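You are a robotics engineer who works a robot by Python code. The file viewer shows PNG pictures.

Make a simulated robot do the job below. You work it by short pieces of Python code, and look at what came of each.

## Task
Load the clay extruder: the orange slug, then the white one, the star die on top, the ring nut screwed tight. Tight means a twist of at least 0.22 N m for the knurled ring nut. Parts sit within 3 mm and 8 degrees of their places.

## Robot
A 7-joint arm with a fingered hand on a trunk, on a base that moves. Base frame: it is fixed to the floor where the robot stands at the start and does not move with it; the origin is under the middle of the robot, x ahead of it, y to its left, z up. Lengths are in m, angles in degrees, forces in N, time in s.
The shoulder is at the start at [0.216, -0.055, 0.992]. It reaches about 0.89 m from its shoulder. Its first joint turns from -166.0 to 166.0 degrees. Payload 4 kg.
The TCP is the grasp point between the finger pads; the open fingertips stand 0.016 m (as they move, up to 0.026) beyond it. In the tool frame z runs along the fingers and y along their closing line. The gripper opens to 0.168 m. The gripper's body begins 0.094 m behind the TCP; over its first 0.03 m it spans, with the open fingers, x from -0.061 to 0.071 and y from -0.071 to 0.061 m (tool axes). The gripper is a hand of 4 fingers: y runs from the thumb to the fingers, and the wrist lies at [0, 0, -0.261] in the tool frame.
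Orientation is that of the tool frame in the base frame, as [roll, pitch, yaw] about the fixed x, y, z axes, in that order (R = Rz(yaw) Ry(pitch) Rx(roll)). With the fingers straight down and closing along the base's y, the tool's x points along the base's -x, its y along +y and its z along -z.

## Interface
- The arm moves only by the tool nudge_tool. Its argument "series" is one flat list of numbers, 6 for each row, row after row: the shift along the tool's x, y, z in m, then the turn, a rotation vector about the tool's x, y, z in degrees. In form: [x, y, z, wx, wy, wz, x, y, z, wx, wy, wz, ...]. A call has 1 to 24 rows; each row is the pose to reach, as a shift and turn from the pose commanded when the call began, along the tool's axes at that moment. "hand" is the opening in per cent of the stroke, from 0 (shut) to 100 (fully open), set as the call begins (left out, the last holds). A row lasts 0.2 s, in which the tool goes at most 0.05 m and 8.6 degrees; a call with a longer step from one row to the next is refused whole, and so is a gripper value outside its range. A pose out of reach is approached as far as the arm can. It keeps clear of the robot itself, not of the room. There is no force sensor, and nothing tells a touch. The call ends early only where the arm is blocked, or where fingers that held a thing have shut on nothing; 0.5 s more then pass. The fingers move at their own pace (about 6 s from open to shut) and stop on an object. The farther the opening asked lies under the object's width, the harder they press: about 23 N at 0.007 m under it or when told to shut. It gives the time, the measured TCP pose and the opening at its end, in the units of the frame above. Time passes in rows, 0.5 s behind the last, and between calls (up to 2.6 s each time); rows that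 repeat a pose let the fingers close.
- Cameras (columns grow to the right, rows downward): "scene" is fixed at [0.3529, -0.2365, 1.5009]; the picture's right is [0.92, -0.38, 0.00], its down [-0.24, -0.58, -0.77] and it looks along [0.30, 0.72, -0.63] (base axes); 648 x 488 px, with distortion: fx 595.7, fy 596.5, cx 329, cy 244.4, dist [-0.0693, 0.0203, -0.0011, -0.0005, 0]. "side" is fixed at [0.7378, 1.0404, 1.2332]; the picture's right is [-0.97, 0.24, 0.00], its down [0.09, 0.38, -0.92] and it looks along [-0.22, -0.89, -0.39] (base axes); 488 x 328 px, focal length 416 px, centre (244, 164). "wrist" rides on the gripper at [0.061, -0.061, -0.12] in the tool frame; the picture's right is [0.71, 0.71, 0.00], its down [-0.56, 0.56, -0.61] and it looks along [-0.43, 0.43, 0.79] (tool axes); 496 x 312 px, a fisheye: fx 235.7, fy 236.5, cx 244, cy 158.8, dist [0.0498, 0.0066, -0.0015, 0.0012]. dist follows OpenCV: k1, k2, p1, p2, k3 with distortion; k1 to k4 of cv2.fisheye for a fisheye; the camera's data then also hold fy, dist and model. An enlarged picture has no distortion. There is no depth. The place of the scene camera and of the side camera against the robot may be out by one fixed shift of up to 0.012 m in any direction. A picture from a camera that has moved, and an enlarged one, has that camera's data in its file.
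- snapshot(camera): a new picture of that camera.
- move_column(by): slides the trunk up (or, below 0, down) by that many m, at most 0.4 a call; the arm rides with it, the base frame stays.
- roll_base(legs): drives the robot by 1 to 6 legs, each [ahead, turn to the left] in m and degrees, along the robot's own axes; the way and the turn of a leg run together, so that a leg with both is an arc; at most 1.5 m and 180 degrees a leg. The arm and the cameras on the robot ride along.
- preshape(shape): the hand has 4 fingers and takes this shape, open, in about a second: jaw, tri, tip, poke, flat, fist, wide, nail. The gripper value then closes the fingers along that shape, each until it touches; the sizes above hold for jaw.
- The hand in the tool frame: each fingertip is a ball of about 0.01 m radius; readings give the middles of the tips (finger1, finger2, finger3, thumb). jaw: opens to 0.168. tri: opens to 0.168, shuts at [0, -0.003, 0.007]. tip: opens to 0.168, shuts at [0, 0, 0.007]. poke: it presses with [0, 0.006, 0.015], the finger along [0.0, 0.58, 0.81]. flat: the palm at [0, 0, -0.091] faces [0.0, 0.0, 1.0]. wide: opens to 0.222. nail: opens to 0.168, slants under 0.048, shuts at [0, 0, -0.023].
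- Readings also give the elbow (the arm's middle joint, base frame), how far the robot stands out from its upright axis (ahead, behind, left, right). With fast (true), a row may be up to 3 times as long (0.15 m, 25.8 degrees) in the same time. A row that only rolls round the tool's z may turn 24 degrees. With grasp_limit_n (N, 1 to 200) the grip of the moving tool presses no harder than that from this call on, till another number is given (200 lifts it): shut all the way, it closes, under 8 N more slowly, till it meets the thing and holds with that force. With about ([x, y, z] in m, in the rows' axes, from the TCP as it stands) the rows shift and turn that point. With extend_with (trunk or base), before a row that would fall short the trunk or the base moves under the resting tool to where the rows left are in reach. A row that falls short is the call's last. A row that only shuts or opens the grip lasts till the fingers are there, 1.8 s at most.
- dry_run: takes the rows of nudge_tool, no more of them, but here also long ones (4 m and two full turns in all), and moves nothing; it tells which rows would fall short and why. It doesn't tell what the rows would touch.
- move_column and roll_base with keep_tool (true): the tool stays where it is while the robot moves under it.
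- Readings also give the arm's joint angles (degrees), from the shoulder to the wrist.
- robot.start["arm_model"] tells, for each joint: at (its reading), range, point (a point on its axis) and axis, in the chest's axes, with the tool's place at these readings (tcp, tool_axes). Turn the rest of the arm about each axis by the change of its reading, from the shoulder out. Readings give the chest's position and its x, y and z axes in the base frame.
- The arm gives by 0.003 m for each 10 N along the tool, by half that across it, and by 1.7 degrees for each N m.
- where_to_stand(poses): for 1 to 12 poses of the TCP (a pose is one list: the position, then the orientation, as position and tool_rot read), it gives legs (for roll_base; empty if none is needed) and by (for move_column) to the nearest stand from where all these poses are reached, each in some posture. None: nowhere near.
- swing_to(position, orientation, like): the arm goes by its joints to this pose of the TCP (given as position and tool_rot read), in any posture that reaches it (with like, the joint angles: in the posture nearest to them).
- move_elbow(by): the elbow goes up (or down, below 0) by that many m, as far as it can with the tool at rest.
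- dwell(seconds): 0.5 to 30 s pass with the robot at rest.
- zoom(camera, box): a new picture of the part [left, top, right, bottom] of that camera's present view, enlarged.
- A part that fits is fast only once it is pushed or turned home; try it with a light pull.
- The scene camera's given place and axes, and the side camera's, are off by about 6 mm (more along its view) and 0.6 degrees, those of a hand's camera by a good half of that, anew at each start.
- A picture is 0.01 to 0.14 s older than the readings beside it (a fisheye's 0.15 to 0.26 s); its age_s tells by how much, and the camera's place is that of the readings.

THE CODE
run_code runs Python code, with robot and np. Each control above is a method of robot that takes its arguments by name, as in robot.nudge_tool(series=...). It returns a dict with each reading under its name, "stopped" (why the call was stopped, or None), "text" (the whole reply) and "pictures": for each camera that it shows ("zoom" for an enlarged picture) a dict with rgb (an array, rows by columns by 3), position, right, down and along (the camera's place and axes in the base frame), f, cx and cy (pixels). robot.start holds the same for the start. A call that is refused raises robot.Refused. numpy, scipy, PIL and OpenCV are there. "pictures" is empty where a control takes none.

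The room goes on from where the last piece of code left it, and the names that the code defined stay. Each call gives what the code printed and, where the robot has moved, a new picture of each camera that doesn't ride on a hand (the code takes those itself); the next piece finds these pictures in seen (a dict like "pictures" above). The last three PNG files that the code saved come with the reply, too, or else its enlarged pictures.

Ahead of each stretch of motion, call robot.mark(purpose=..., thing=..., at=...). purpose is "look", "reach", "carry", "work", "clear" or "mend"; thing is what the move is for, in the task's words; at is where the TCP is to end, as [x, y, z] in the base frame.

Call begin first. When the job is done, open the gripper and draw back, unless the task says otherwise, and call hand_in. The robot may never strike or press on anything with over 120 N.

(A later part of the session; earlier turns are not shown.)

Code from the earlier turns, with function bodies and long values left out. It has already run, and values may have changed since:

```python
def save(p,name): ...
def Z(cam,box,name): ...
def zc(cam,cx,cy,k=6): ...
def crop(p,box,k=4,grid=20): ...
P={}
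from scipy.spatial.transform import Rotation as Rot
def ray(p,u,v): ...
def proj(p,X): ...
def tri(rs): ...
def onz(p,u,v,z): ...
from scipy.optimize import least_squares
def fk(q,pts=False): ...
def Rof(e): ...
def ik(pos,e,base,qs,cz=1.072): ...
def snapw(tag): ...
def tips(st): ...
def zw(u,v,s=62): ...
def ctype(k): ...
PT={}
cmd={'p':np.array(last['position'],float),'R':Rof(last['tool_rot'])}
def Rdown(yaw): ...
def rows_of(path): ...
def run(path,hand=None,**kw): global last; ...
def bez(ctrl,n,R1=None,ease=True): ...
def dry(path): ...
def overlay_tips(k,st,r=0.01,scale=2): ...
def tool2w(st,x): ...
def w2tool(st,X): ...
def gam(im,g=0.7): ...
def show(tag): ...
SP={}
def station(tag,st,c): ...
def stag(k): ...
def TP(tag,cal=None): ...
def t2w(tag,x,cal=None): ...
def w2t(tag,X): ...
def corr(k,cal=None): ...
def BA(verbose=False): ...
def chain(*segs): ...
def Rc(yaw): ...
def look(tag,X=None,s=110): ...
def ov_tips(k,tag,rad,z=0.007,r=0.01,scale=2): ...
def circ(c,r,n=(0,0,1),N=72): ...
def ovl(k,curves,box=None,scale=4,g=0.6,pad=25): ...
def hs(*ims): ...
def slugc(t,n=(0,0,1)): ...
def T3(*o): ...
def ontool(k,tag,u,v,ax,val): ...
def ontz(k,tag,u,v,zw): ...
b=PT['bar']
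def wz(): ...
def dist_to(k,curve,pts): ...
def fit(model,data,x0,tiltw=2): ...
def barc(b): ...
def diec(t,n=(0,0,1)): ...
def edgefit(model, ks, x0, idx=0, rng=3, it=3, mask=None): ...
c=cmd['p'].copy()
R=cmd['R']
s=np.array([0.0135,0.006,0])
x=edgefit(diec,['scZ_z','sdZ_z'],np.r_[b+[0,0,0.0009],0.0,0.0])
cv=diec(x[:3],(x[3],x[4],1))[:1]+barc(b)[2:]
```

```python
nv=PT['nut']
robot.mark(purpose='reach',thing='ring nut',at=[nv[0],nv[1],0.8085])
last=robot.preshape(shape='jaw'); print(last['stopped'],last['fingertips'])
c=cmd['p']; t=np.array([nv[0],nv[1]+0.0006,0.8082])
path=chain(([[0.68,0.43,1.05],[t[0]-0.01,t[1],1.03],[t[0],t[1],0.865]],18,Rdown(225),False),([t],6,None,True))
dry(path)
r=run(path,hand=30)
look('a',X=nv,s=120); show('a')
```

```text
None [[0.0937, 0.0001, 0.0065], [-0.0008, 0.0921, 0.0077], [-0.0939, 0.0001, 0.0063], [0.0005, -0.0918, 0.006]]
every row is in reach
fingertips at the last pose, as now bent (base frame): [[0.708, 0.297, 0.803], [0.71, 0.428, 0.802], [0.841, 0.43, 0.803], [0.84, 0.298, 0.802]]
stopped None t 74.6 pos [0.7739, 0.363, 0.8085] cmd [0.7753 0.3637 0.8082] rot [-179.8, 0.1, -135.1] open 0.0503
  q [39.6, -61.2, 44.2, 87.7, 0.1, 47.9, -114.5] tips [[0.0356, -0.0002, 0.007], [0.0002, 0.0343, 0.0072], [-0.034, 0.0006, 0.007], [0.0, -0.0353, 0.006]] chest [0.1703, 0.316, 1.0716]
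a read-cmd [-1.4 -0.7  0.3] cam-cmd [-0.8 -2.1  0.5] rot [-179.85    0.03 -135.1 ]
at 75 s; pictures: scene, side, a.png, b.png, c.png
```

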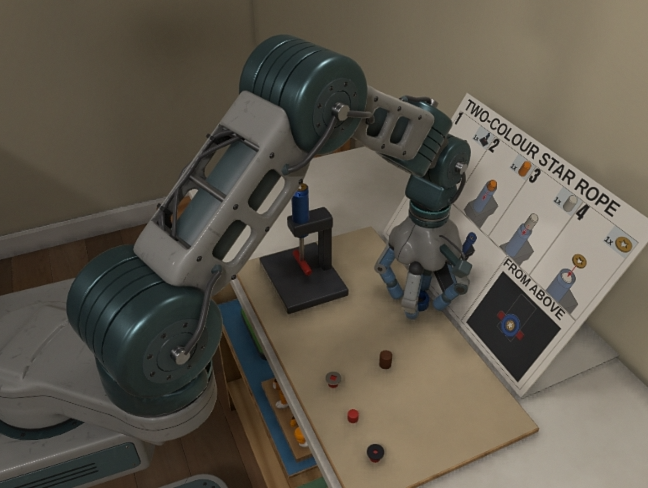

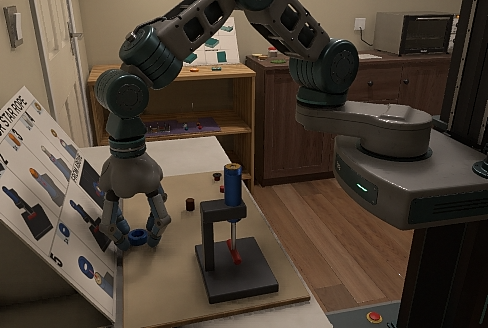

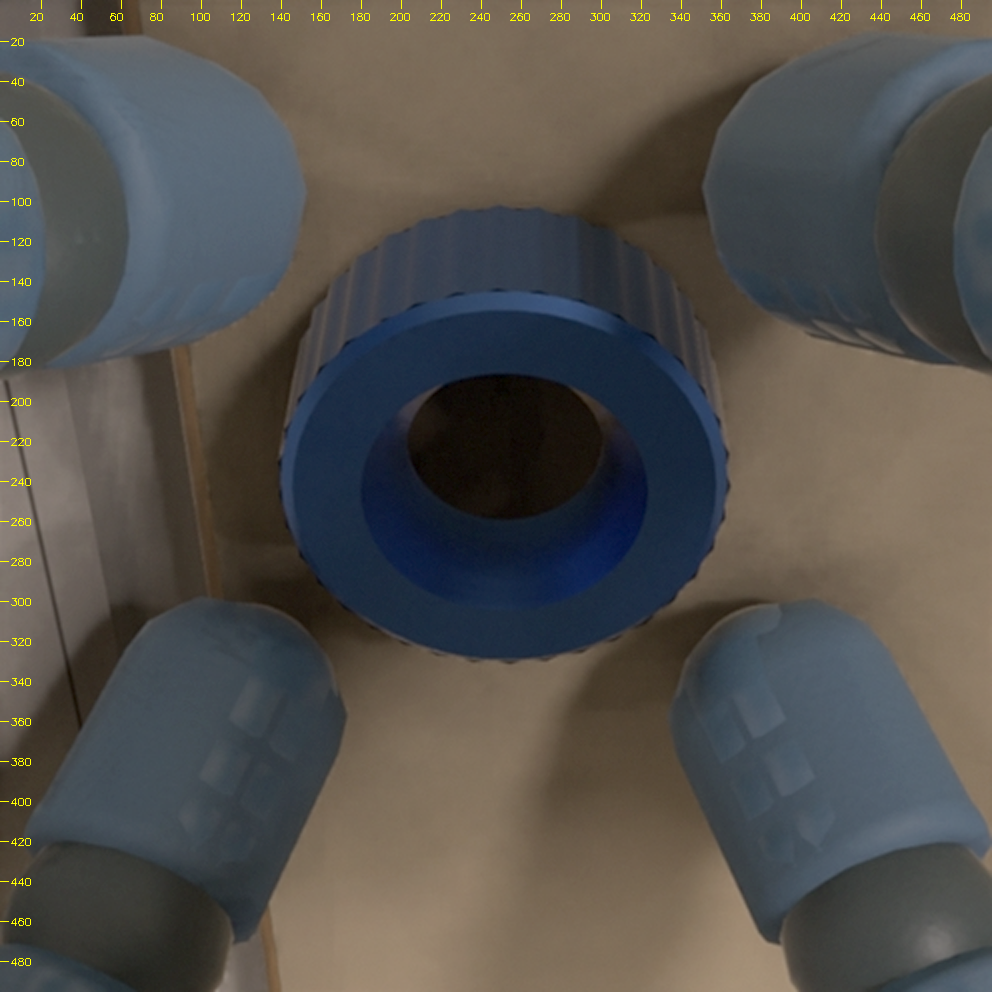

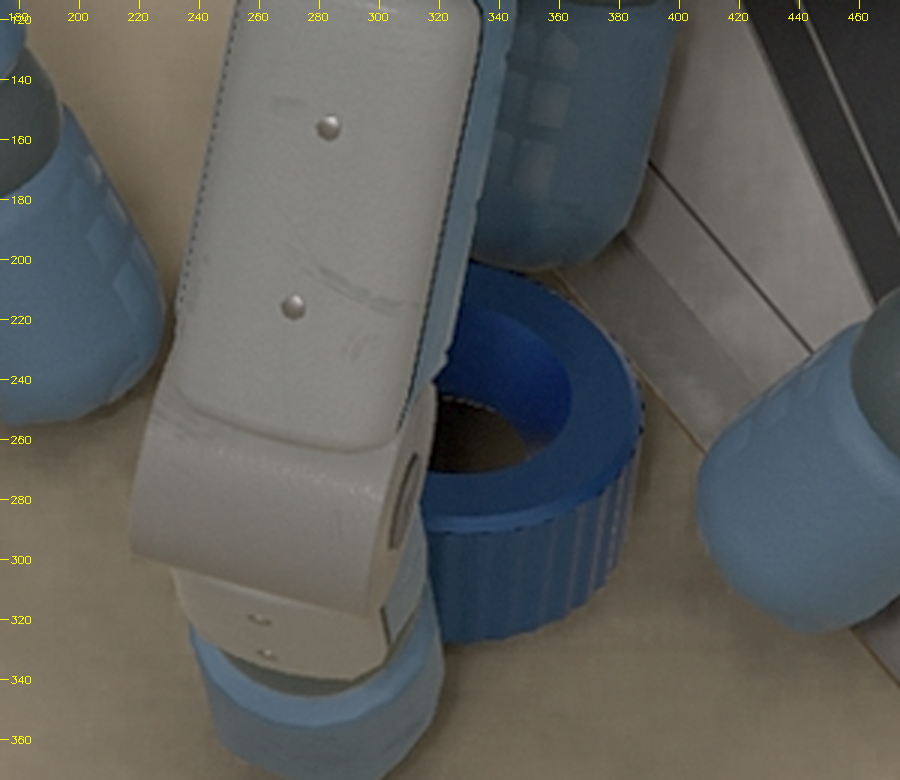

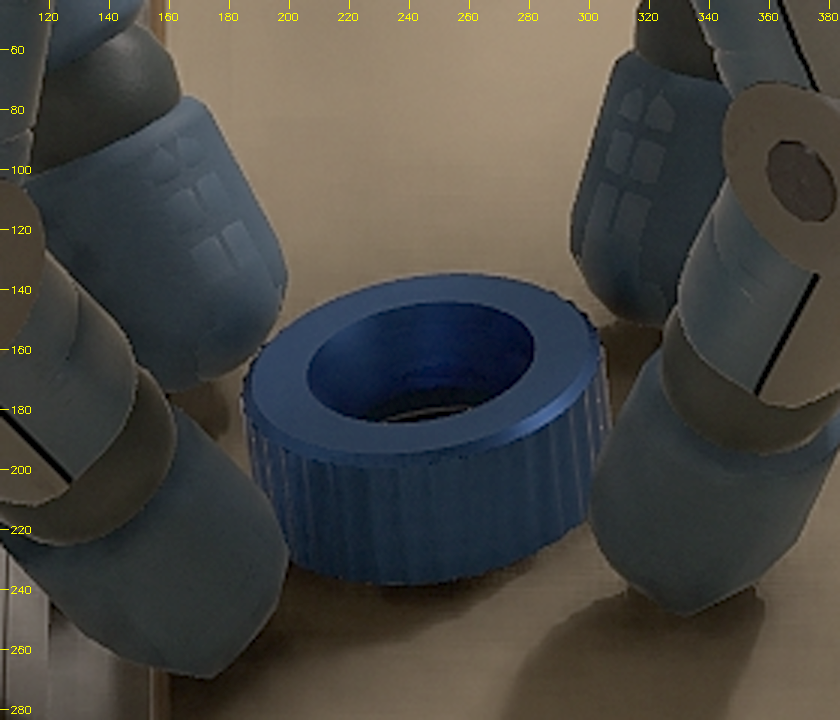

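```python
q=ontool('wa_z','a',251.6,245.3,2,0.0055); print(q, SP['a']['R']@[q[0],q[1],0])
d=SP['a']['R']@[q[0],q[1],0]
assert np.linalg.norm(d)<0.002
c=cmd['p']+d+[0,0,-0.0008]
r=run([(c,cmd['R'])]*4,hand=0,grasp_limit_n=10)
look('b',X=nv,s=120); show('b')
```

```text
[ 0.0004 -0.0005  0.0055] [ 0.0001 -0.0006  0.    ]
stopped None t 75.8 pos [0.7749, 0.3637, 0.8082] cmd [0.7754 0.3631 0.8074] rot [-179.9, 0.1, -135.1] open 0.0311
  q [39.6, -61.0, 44.5, 87.6, 0.0, 47.8, -114.5] tips [[0.0257, 0.0004, 0.0057], [-0.0001, 0.0241, 0.0062], [-0.024, 0.0, 0.0058], [0.0004, -0.0254, 0.0065]] chest [0.1703, 0.316, 1.0716]
b read-cmd [-0.5  0.6  0.8] cam-cmd [-1.5 -1.4 -0.4] rot [-179.9     0.11 -135.09]
at 76 s; pictures: scene, side, a.png, b.png, c.png
```

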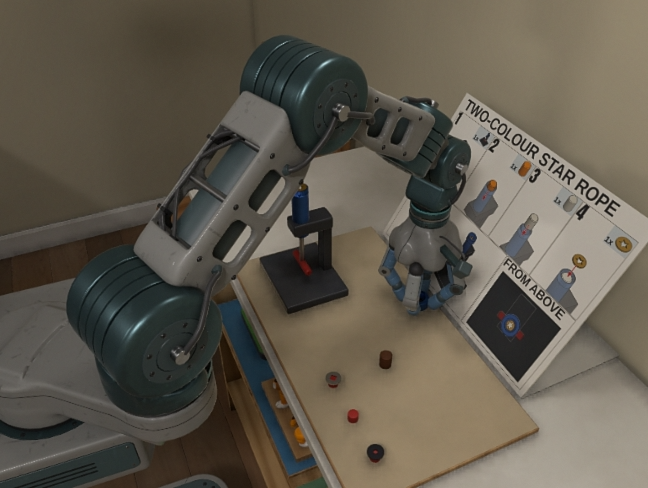

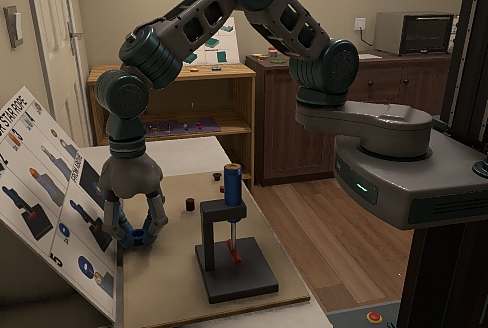

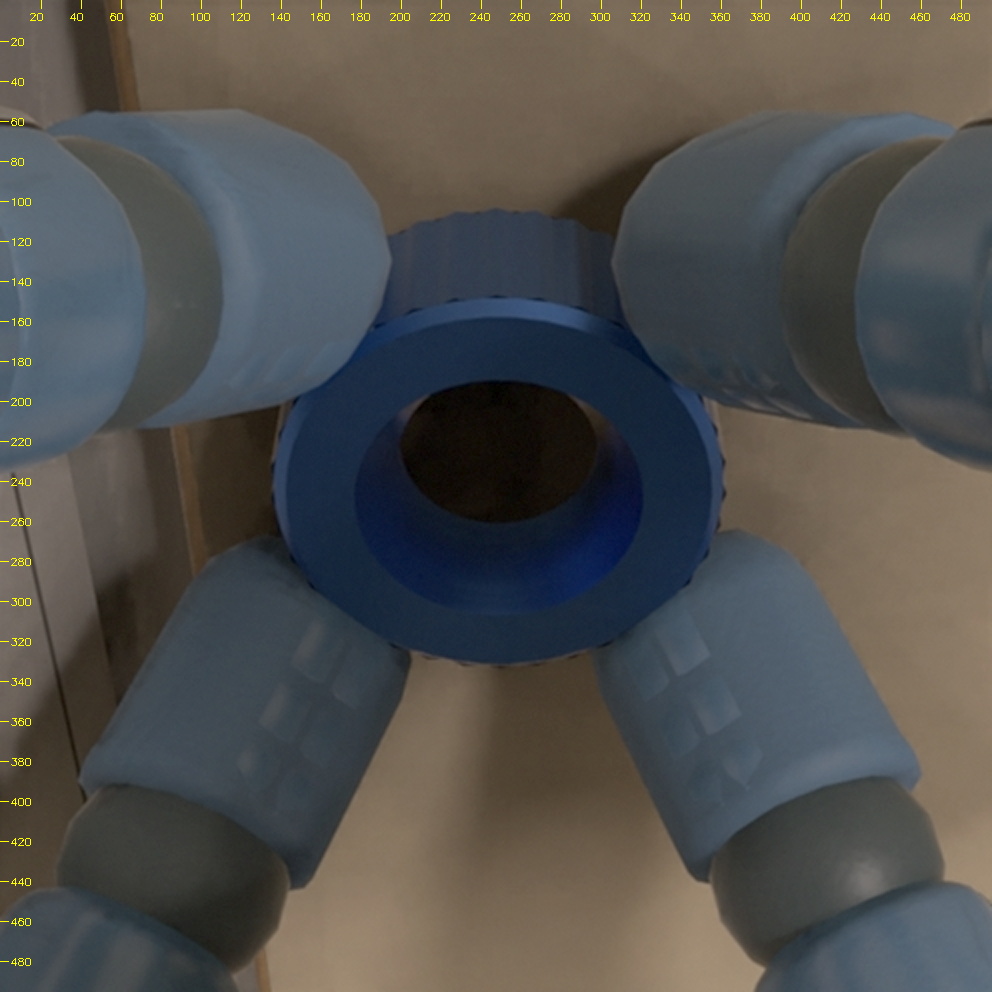

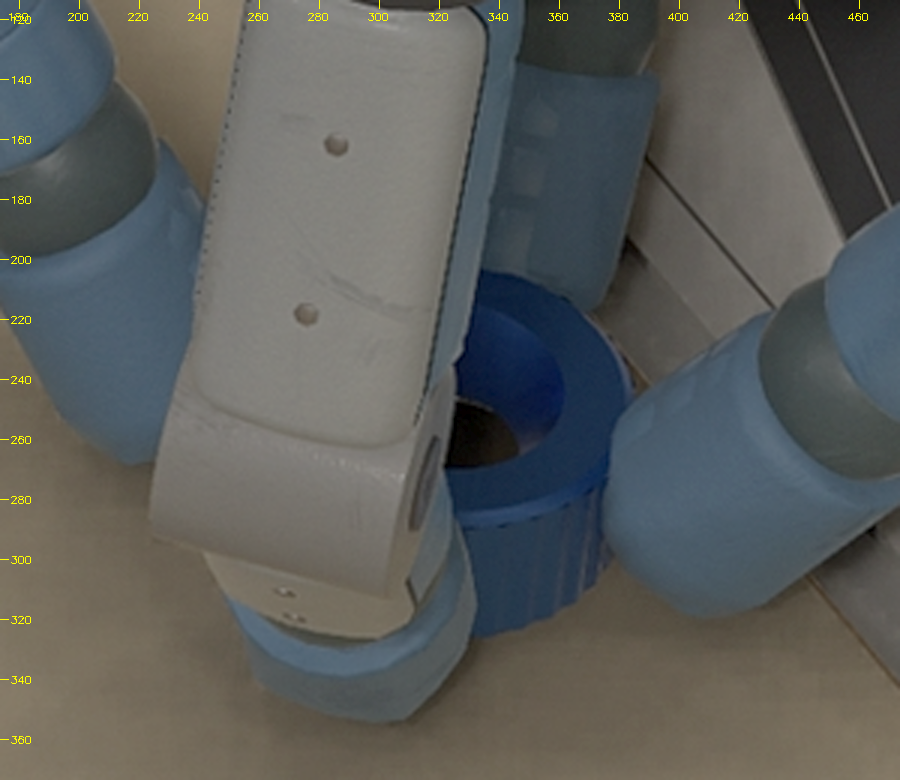

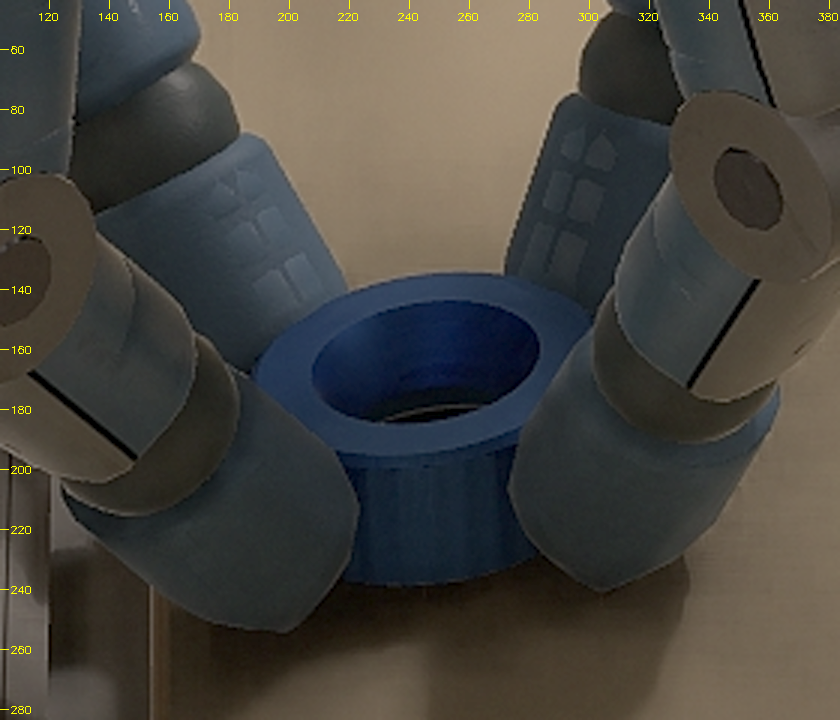

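```python
robot.mark(purpose='carry',thing='ring nut',at=[b[0],b[1],0.994])
c=cmd['p']; hov=np.array([0.6216,0.4942,1.005])
path=chain(([[c[0],c[1],0.815]],1,None,False),([[c[0]-0.004,c[1],0.875]],3,None,False),([[c[0]-0.012,c[1]+0.005,1.03],[hov[0]+0.015,hov[1]-0.012,1.06],[hov[0],hov[1],1.016]],14,Rdown(297),False),([hov],3,None,True))
print(np.array([p for p,R in path])[9:])
dry(path)
r=run(path)
look('c',X=b+[0,0,0.008],s=120); show('c')
```

```text
[[0.734  0.3952 0.9881]
 [0.722  0.4057 1.0018]
 [0.7088 0.4174 1.0134]
 [0.6947 0.4299 1.0227]
 [0.6798 0.4431 1.0295]
 [0.6644 0.4568 1.0336]
 [0.6486 0.4707 1.0342]
 [0.6333 0.4842 1.0297]
 [0.6216 0.4942 1.016 ]
 [0.6216 0.4942 1.0129]
 [0.6216 0.4942 1.0081]
 [0.6216 0.4942 1.005 ]]
every row is in reach
fingertips at the last pose, as now bent (base frame): [[0.632, 0.472, 1.0], [0.6, 0.483, 0.999], [0.61, 0.515, 0.999], [0.643, 0.505, 1.0]]
stopped None t 80.3 pos [0.6218, 0.4938, 1.0063] cmd [0.6216 0.4942 1.005 ] rot [179.7, 0.0, -63.1] open 0.0316
  q [34.7, -82.7, 12.8, 94.8, -0.2, 72.6, -159.7] tips [[0.0257, 0.0004, 0.0057], [-0.0001, 0.0241, 0.0062], [-0.024, 0.0, 0.0058], [-0.0002, -0.0254, 0.0061]] chest [0.1704, 0.316, 1.0709]
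c read-cmd [ 0.2 -0.4  1.3] cam-cmd [-1.5 -1.9  1.9] rot [179.76  -0.01 -63.07]
at 80 s; pictures: scene, side, a.png, b.png, c.png
```

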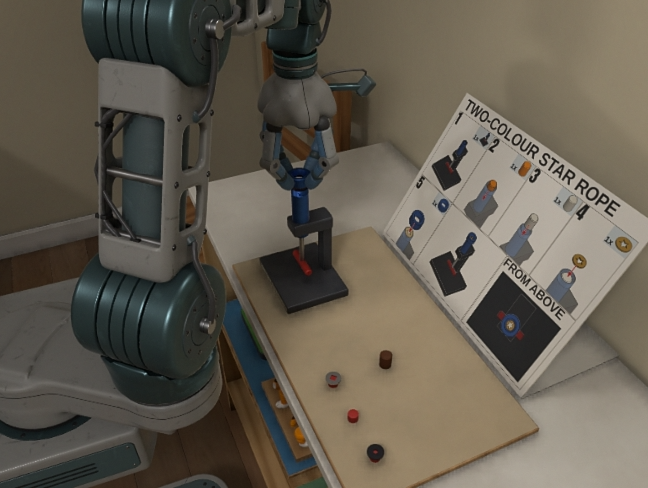

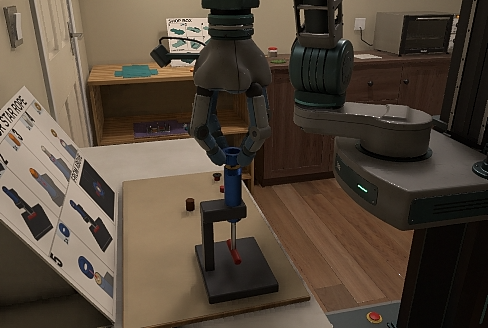

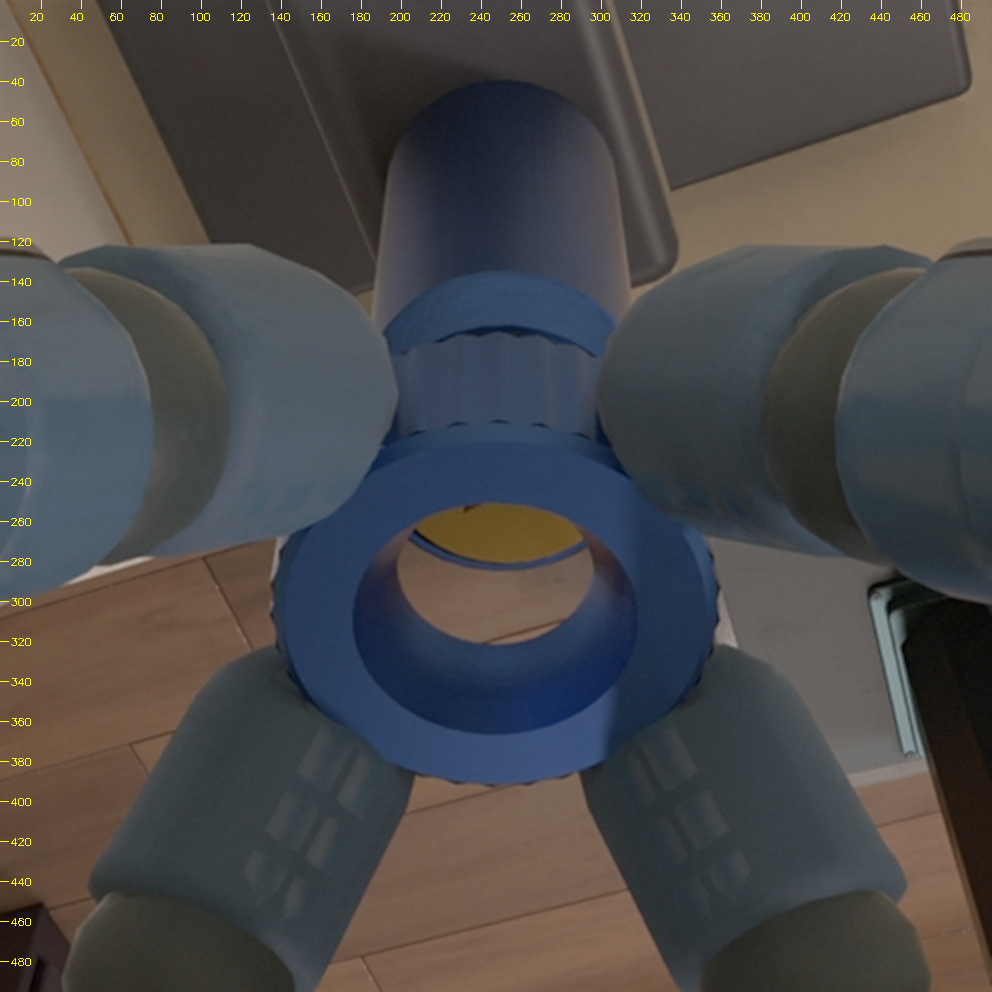

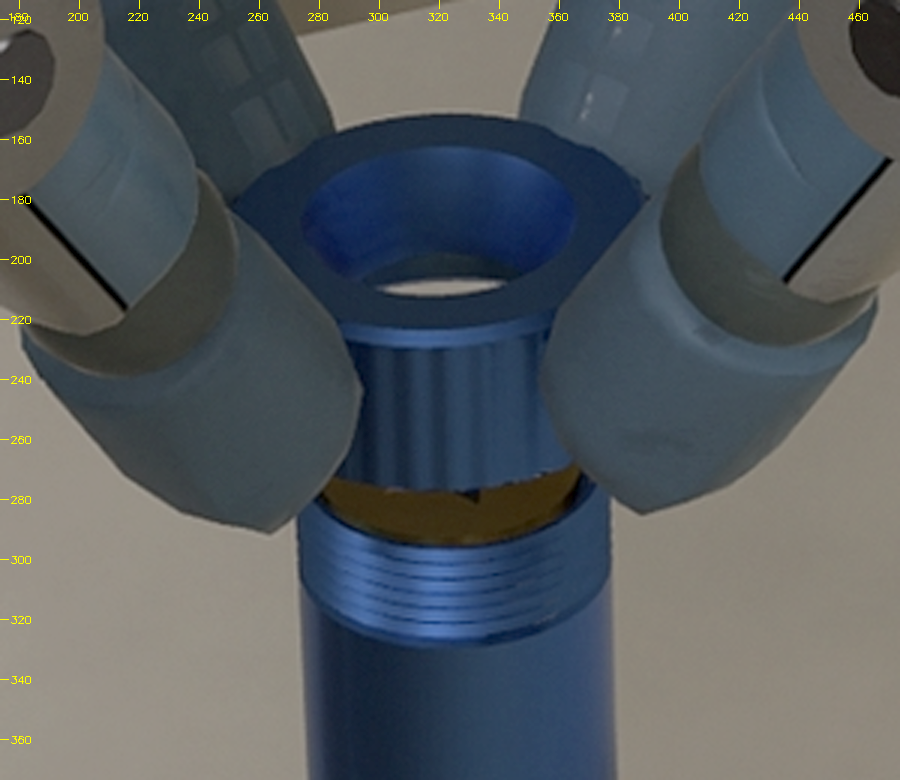

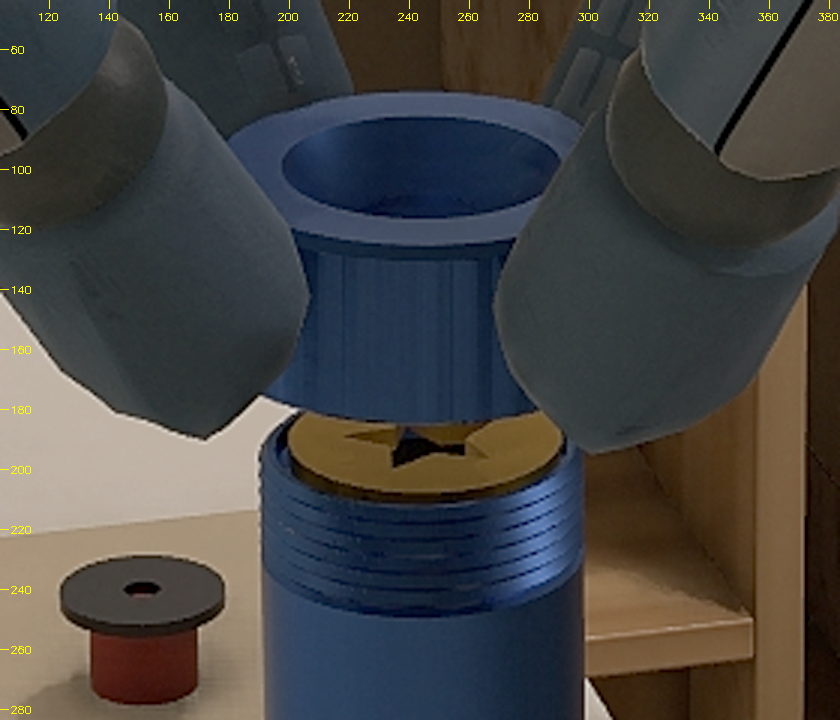

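```python
def nutc(t,n=(0,0,1)):
    n=np.array(n,float)/np.linalg.norm(n); return [circ(t,0.0116,n),circ(t,0.0170,n),circ(t-0.0153*n,0.0182,n)]
X=T3(('scc_z',320,187),('sdc_z',244.8,99)); print((X-b)*1000)
data=[('scc_z',0,[(274,188),(366,186),(322,162),(318,212)]),('sdc_z',0,[(197.5,99),(245,82.3),(245,116)]),('sdc_z',1,[(245,74.3),(245,125)]),('scc_z',1,[(322,151.5),(318,223.3)])]
x=fit(nutc,data,X); print((x[:3]-b)*1000,np.degrees(x[3:]))
cv=nutc(X)+barc(b)[2:]
save(hs(ovl('scc_z',cv,scale=4.5,pad=10),ovl('sdc_z',cv,scale=4.5,pad=10)),'a.png'); save(ovl('wc_z',cv,scale=3),'b.png')
print(ontool('wc_z','c',247.2,308.3,2,0.005))
```

```text
res mm [0.08 0.08]
[-0.4755 -0.096  25.2346]
res [ 0.  -0.4  0.3  0.3  0.4 -0.3 -0.4  0.1  0.2 -0.4 -0.2 -0.   0. ]
[-0.4869 -0.0714 25.2708] [-0.21   0.024]
[-0.0004  0.0001  0.005 ]
at 80 s; pictures: a.png, b.png
```

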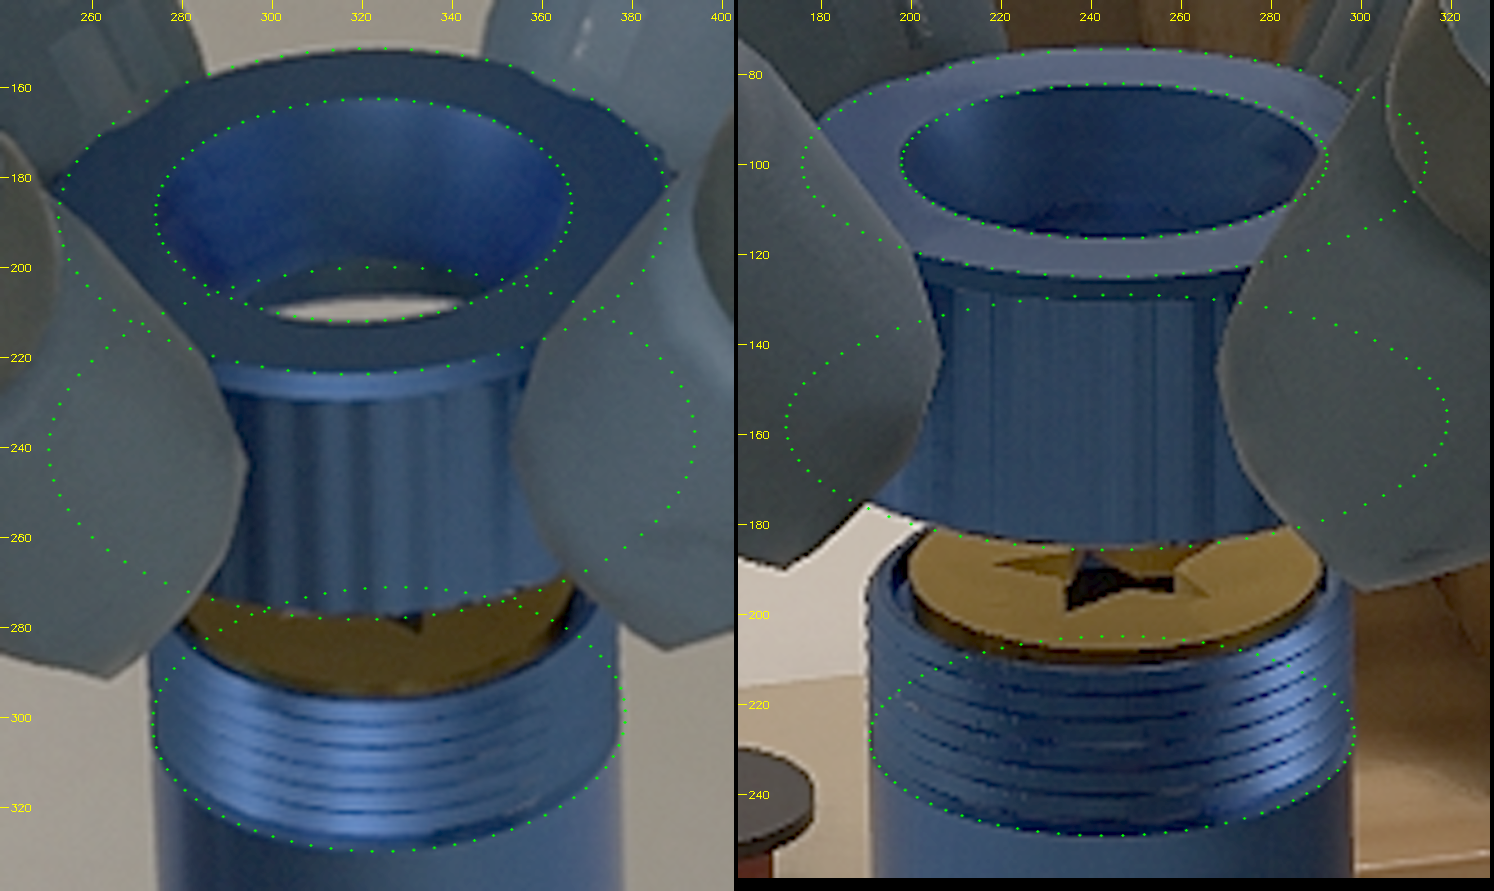

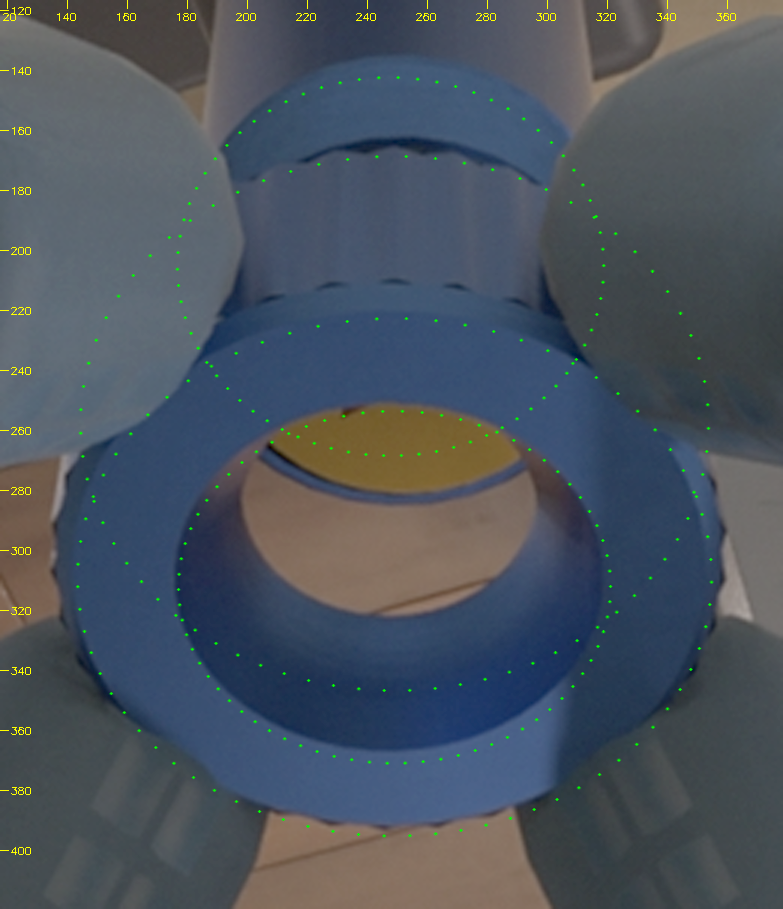

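```python
for z in (0.012,0.013,0.014,0.015): print(z,np.linalg.norm(ontool('wc_z','c',247.2,322,2,z)[:2]-[-0.0004,0.0001]),np.linalg.norm(ontool('wc_z','c',198,283,2,z)-ontool('wc_z','c',297,283,2,z))/2)
c=cmd['p']+[0.0001,0,0]
r=run([(c+[0,0,-z],cmd['R']) for z in (0.003,0.006,0.0085,0.0105,0.012,0.0128)])
look('d',X=b+[0,0,0.008],s=120)
cv=nutc(b+[0,0,0.0125])
save(hs(ovl('scd_z',cv,scale=4.5,pad=10),ovl('sdd_z',cv,scale=4.5,pad=10)),'a.png'); save(gam(crop(P['wd_z'],[80,40,420,400],2.5)),'b.png')
```

```text
0.012 0.007790266191887812 0.008372611339240162
0.013 0.008512928423337026 0.008436881414337306
0.014 0.009235592040871779 0.008501151489434455
0.015 0.009958256742730315 0.008565421564531593
stopped None t 81.6 pos [0.6211, 0.4943, 0.9964] cmd [0.6217 0.4942 0.9922] rot [179.7, 0.0, -63.1] open 0.0309
  q [35.1, -83.0, 13.5, 96.1, -0.3, 70.6, -159.6] tips [[0.0257, 0.0004, 0.0057], [-0.0001, 0.0241, 0.0062], [-0.024, 0.0, 0.0058], [0.0006, -0.0238, 0.0069]] chest [0.1702, 0.3158, 1.071]
d read-cmd [-0.6  0.1  4.2] cam-cmd [ 0.  -2.1  2.8] rot [179.75   0.01 -63.11]
at 82 s; pictures: scene, side, a.png, b.png
```

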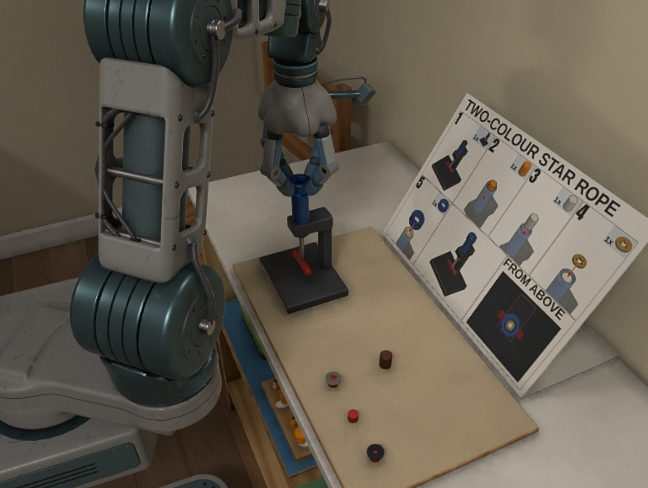

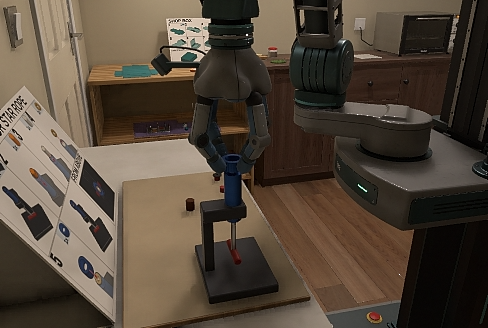

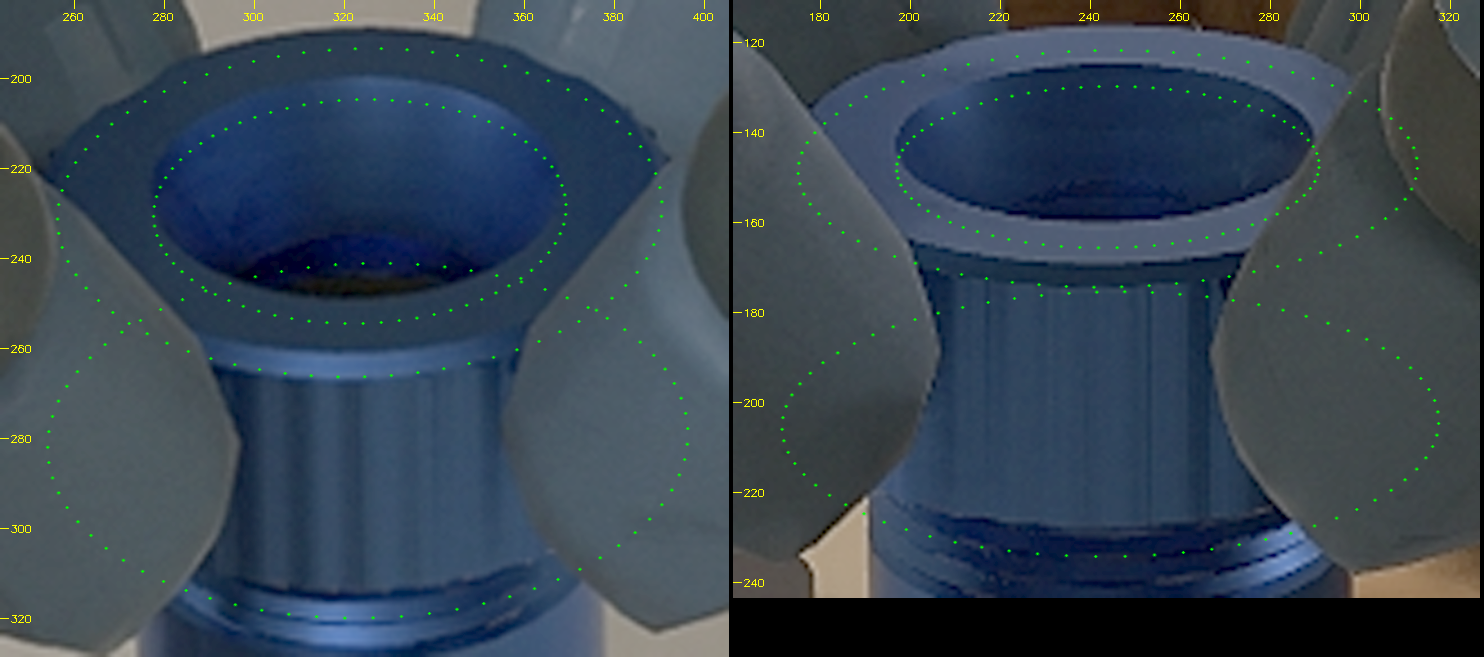

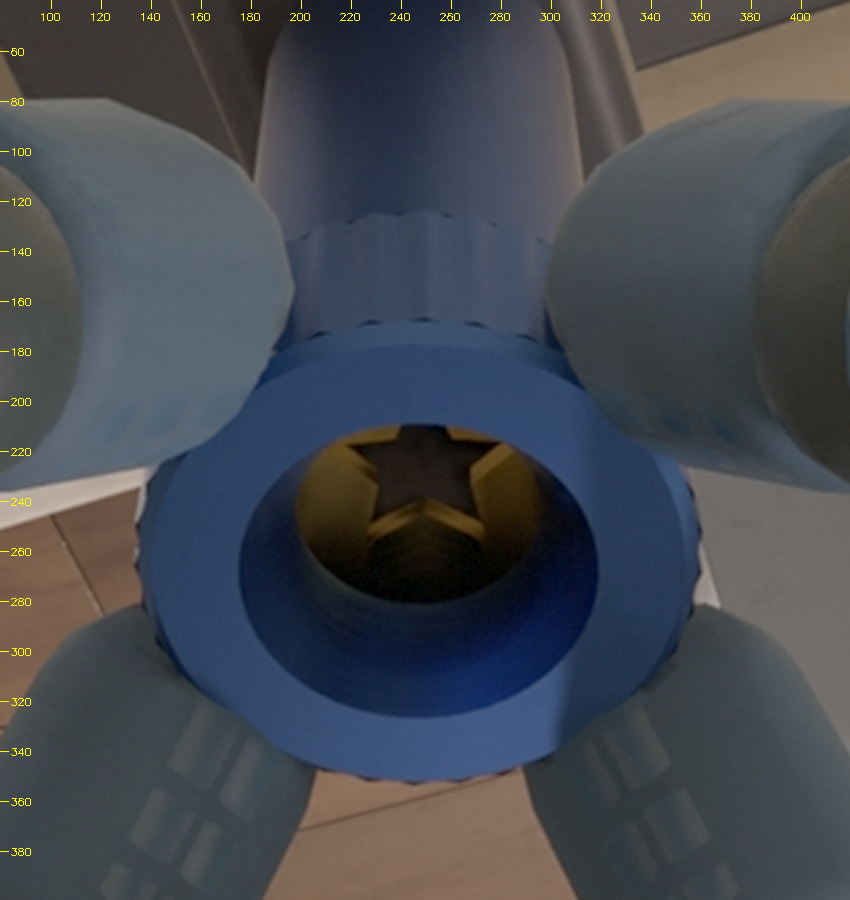

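```python
print((T3(('scd_z',323,224),('sdd_z',243.8,142))-b)*1000)
def twist(angs,dzs=None,hand=None,dryonly=False,**kw):
    global last
    dzs=np.zeros(len(angs)) if dzs is None else dzs
    s=[]
    for a_,z_ in zip(angs,dzs): s+=[0.,0.,float(z_),0.,0.,float(a_)]
    if dryonly: print(robot.dry_run(series=s)['text']); return
    a=dict(series=s,**kw)
    if hand is not None: a['hand']=float(hand)
    r=robot.nudge_tool(**a); last=r
    cmd['p']=cmd['p']+cmd['R']@[0,0,dzs[-1]]; cmd['R']=cmd['R']@Rof([0,0,angs[-1]])
    print('stopped',r['stopped'],'t',r['clock'],'pos',r['position'],'cmd',cmd['p'],'rot',r['tool_rot'],'cmdyaw',Rot.from_matrix(cmd['R']).as_euler('xyz',degrees=True)[2].round(1),'open',r['opening'])
    print('  q',r['joint angles'],'tips',r['fingertips'])
    if r['stopped']: print(r['text'])
    return r
robot.mark(purpose='work',thing='ring nut',at=[b[0],b[1],0.992])
angs=np.cumsum([8,14]+[20]*14+[14,8]); print(angs[-1])
twist(angs,angs/360*0.0015,dryonly=True)
try:
    r=twist(angs,angs/360*0.0015)
except robot.Refused as e: print('refused',e)
look('e',X=b+[0,0,0.008],s=120); show('e')
```

```text
res mm [0.02 0.02]
[ 0.0021  0.156  13.9854]
324
every row is in reach
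fingertips at the last pose, as now bent (base frame): [[0.643, 0.483, 0.986], [0.61, 0.472, 0.985], [0.6, 0.505, 0.985], [0.632, 0.516, 0.985]]
stopped None t 85.7 pos [0.6219, 0.4931, 0.994] cmd [0.6217 0.4942 0.9908] rot [-180.0, -0.2, -26.8] cmdyaw -27.0 open 0.0312
  q [29.0, -76.6, 9.7, 101.5, 0.2, 68.9, 163.2] tips [[0.0257, 0.0004, 0.0057], [-0.0001, 0.0241, 0.0062], [-0.0239, 0.0, 0.0061], [0.0006, -0.0238, 0.0069]]
e read-cmd [ 0.2 -1.1  3.2] cam-cmd [ 0.  -2.1  3.6] rot [-179.98   -0.14  -26.78]
at 86 s; pictures: scene, side, a.png, b.png, c.png
```

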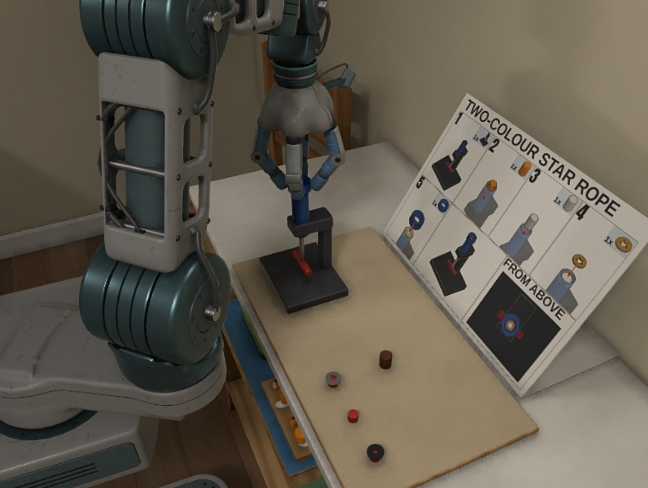

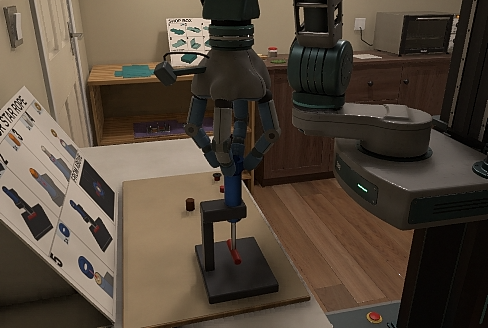

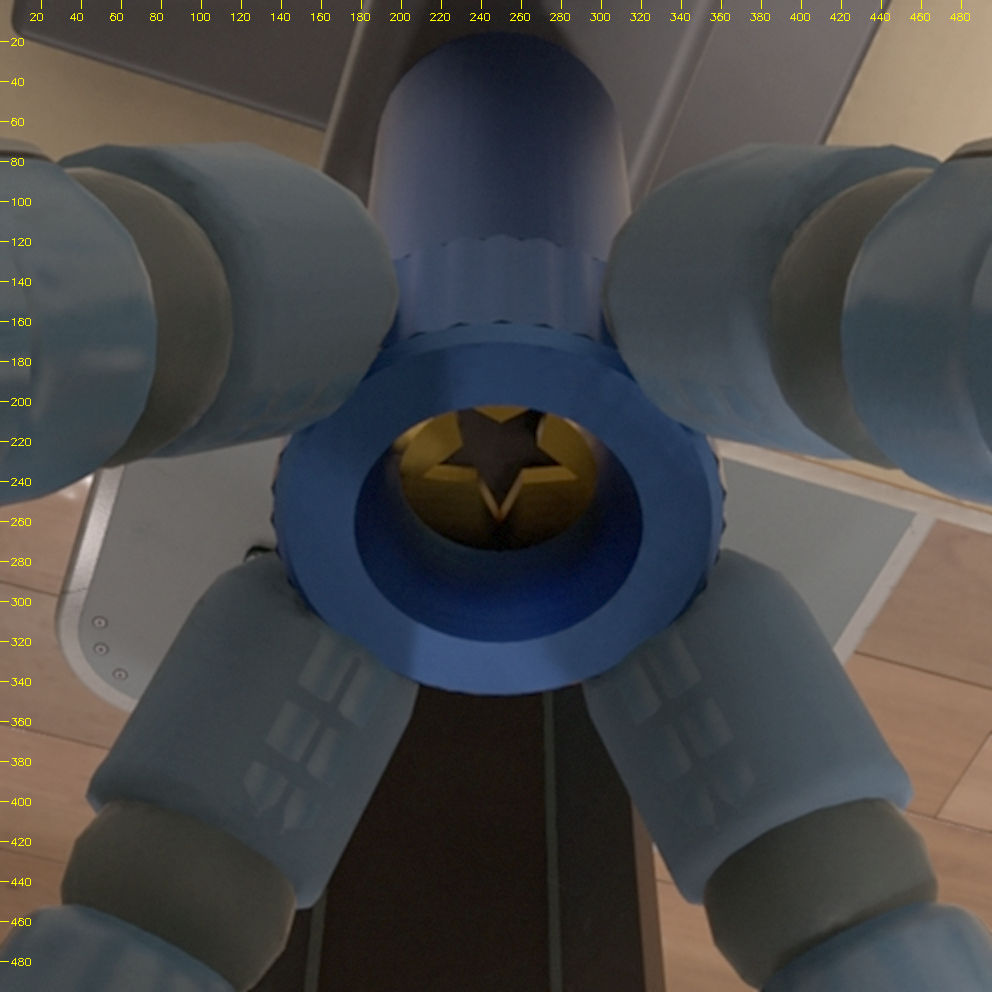

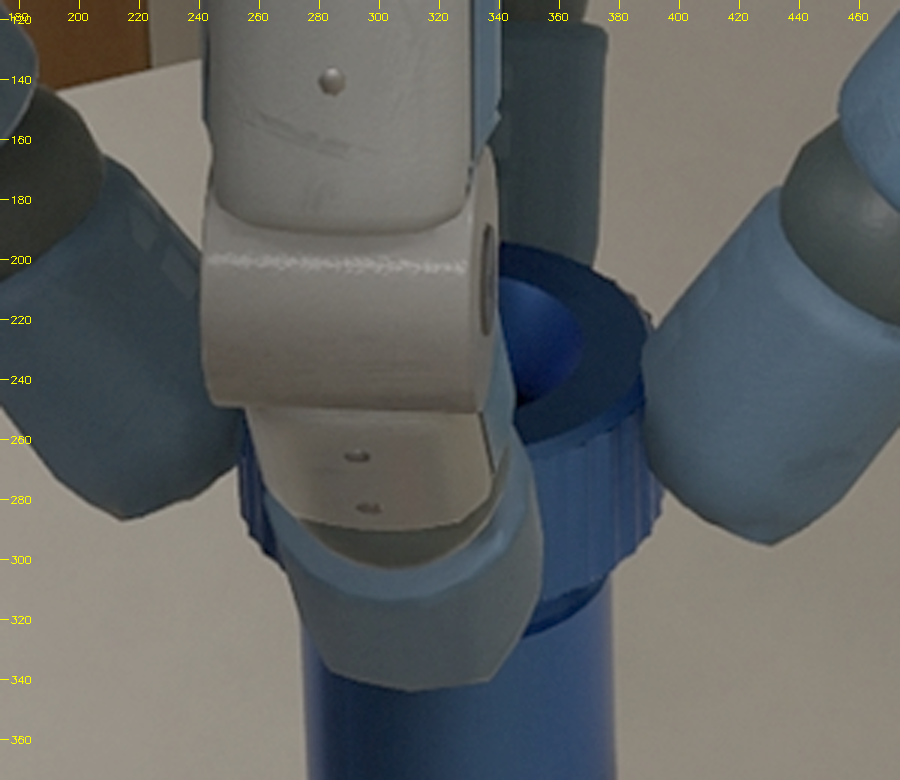

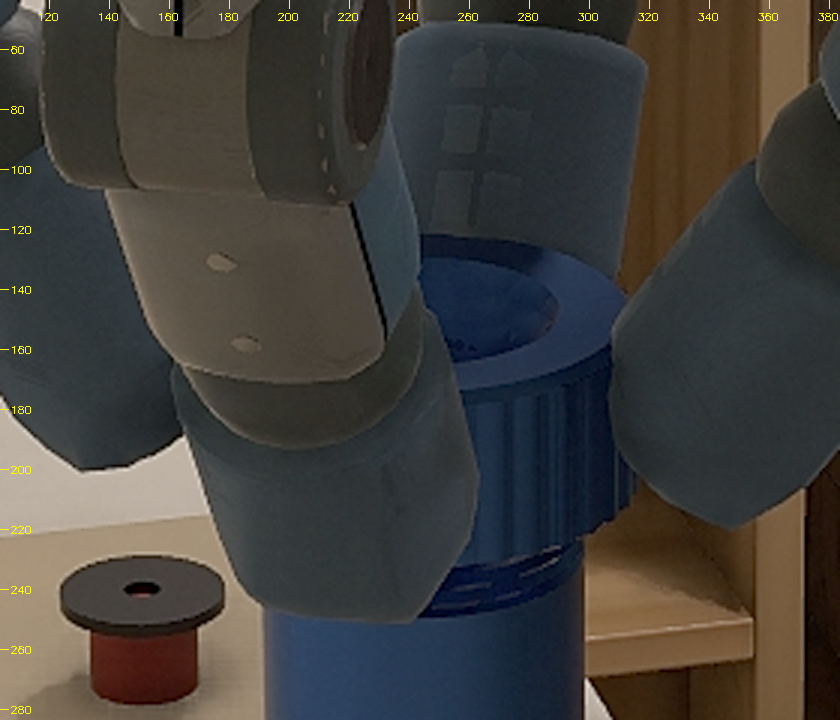

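```python
back=-np.cumsum([14]+[23]*13+[11]); print(back[-1])
r=twist([0],hand=28)
r=twist(back,-back/324*0.0025)
look('f',X=b+[0,0,0.008],s=120)
def nutfit(tag,z0):
    from scipy.ndimage import map_coordinates,gaussian_filter
    x=np.r_[b+[0,0,z0],0,0]
    def score(x):
        s=0
        for k in ('sc%s_z'%tag,'sd%s_z'%tag):
            G=GR[k]
            for c_ in nutc(x[:3])[:2]:
                uv=proj(CC[k],c_); t=np.roll(uv,-1,0)-np.roll(uv,1,0); nn=np.stack([t[:,1],-t[:,0]],1); nn/=np.linalg.norm(nn,axis=1)[:,None]
                g=np.abs(map_coordinates(G[1],[uv[:,1],uv[:,0]],order=1)*nn[:,0]+map_coordinates(G[0],[uv[:,1],uv[:,0]],order=1)*nn[:,1])
                s+=np.sqrt(g).sum()
        return -s
    GR={k:np.gradient(gaussian_filter(np.log(P[k]['rgb'][...,:2].astype(float).sum(2)+10),0.9)) for k in ('sc%s_z'%tag,'sd%s_z'%tag)}; CC={k:corr(k) for k in GR}
    zs=np.arange(-0.003,0.003,0.0001); z=zs[np.argmin([score(x+[0,0,z,0,0]) for z in zs])]; x[2]+=z
    from scipy.optimize import minimize
    r=minimize(lambda d:score(x+np.r_[d/1000,0,0]),np.zeros(3),method='Nelder-Mead',options=dict(initial_simplex=np.vstack([np.zeros(3),np.eye(3)*0.2]),xatol=0.005))
    return x[:3]+r.x/1000
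for t_,z_ in (('d',0.014),('e',0.0126),('f',0.0126)): X=nutfit(t_,z_); print(t_,((X-b)*1000).round(2))
cv=nutc(X)
save(hs(ovl('scf_z',cv,scale=4,pad=30),ovl('sdf_z',cv,scale=4,pad=30)),'a.png'); save(gam(crop(P['wf_z'],[0,0,496,496],2)),'b.png')
```

```text
-324
stopped None t 86.6 pos [0.6209, 0.4934, 0.9923] cmd [0.6217 0.4942 0.9908] rot [-180.0, -0.1, -27.0] cmdyaw -27.0 open 0.047
  q [29.0, -76.7, 9.7, 101.7, 0.2, 68.5, 163.4] tips [[0.0329, -0.0002, 0.0066], [-0.0002, 0.0329, 0.0067], [-0.0322, -0.0001, 0.0064], [0.0004, -0.0329, 0.0065]]
stopped None t 90.2 pos [0.6211, 0.4934, 0.9874] cmd [0.6217 0.4942 0.9883] rot [180.0, 0.0, -62.9] cmdyaw -63.0 open 0.0473
  q [35.6, -83.8, 13.8, 96.9, 0.0, 69.3, -159.9] tips [[0.0329, -0.0002, 0.0066], [-0.0002, 0.0329, 0.0067], [-0.0322, -0.0001, 0.0064], [0.0004, -0.0329, 0.0065]]
f read-cmd [-0.6 -0.8 -0.9] cam-cmd [-1.7 -2.4  0.2] rot [-179.96   -0.03  -62.95]
d [ 0.02  0.09 13.97]
e [ 0.08  0.11 12.59]
f [-0.01  0.13 12.64]
at 90 s; pictures: scene, side, a.png, b.png
```

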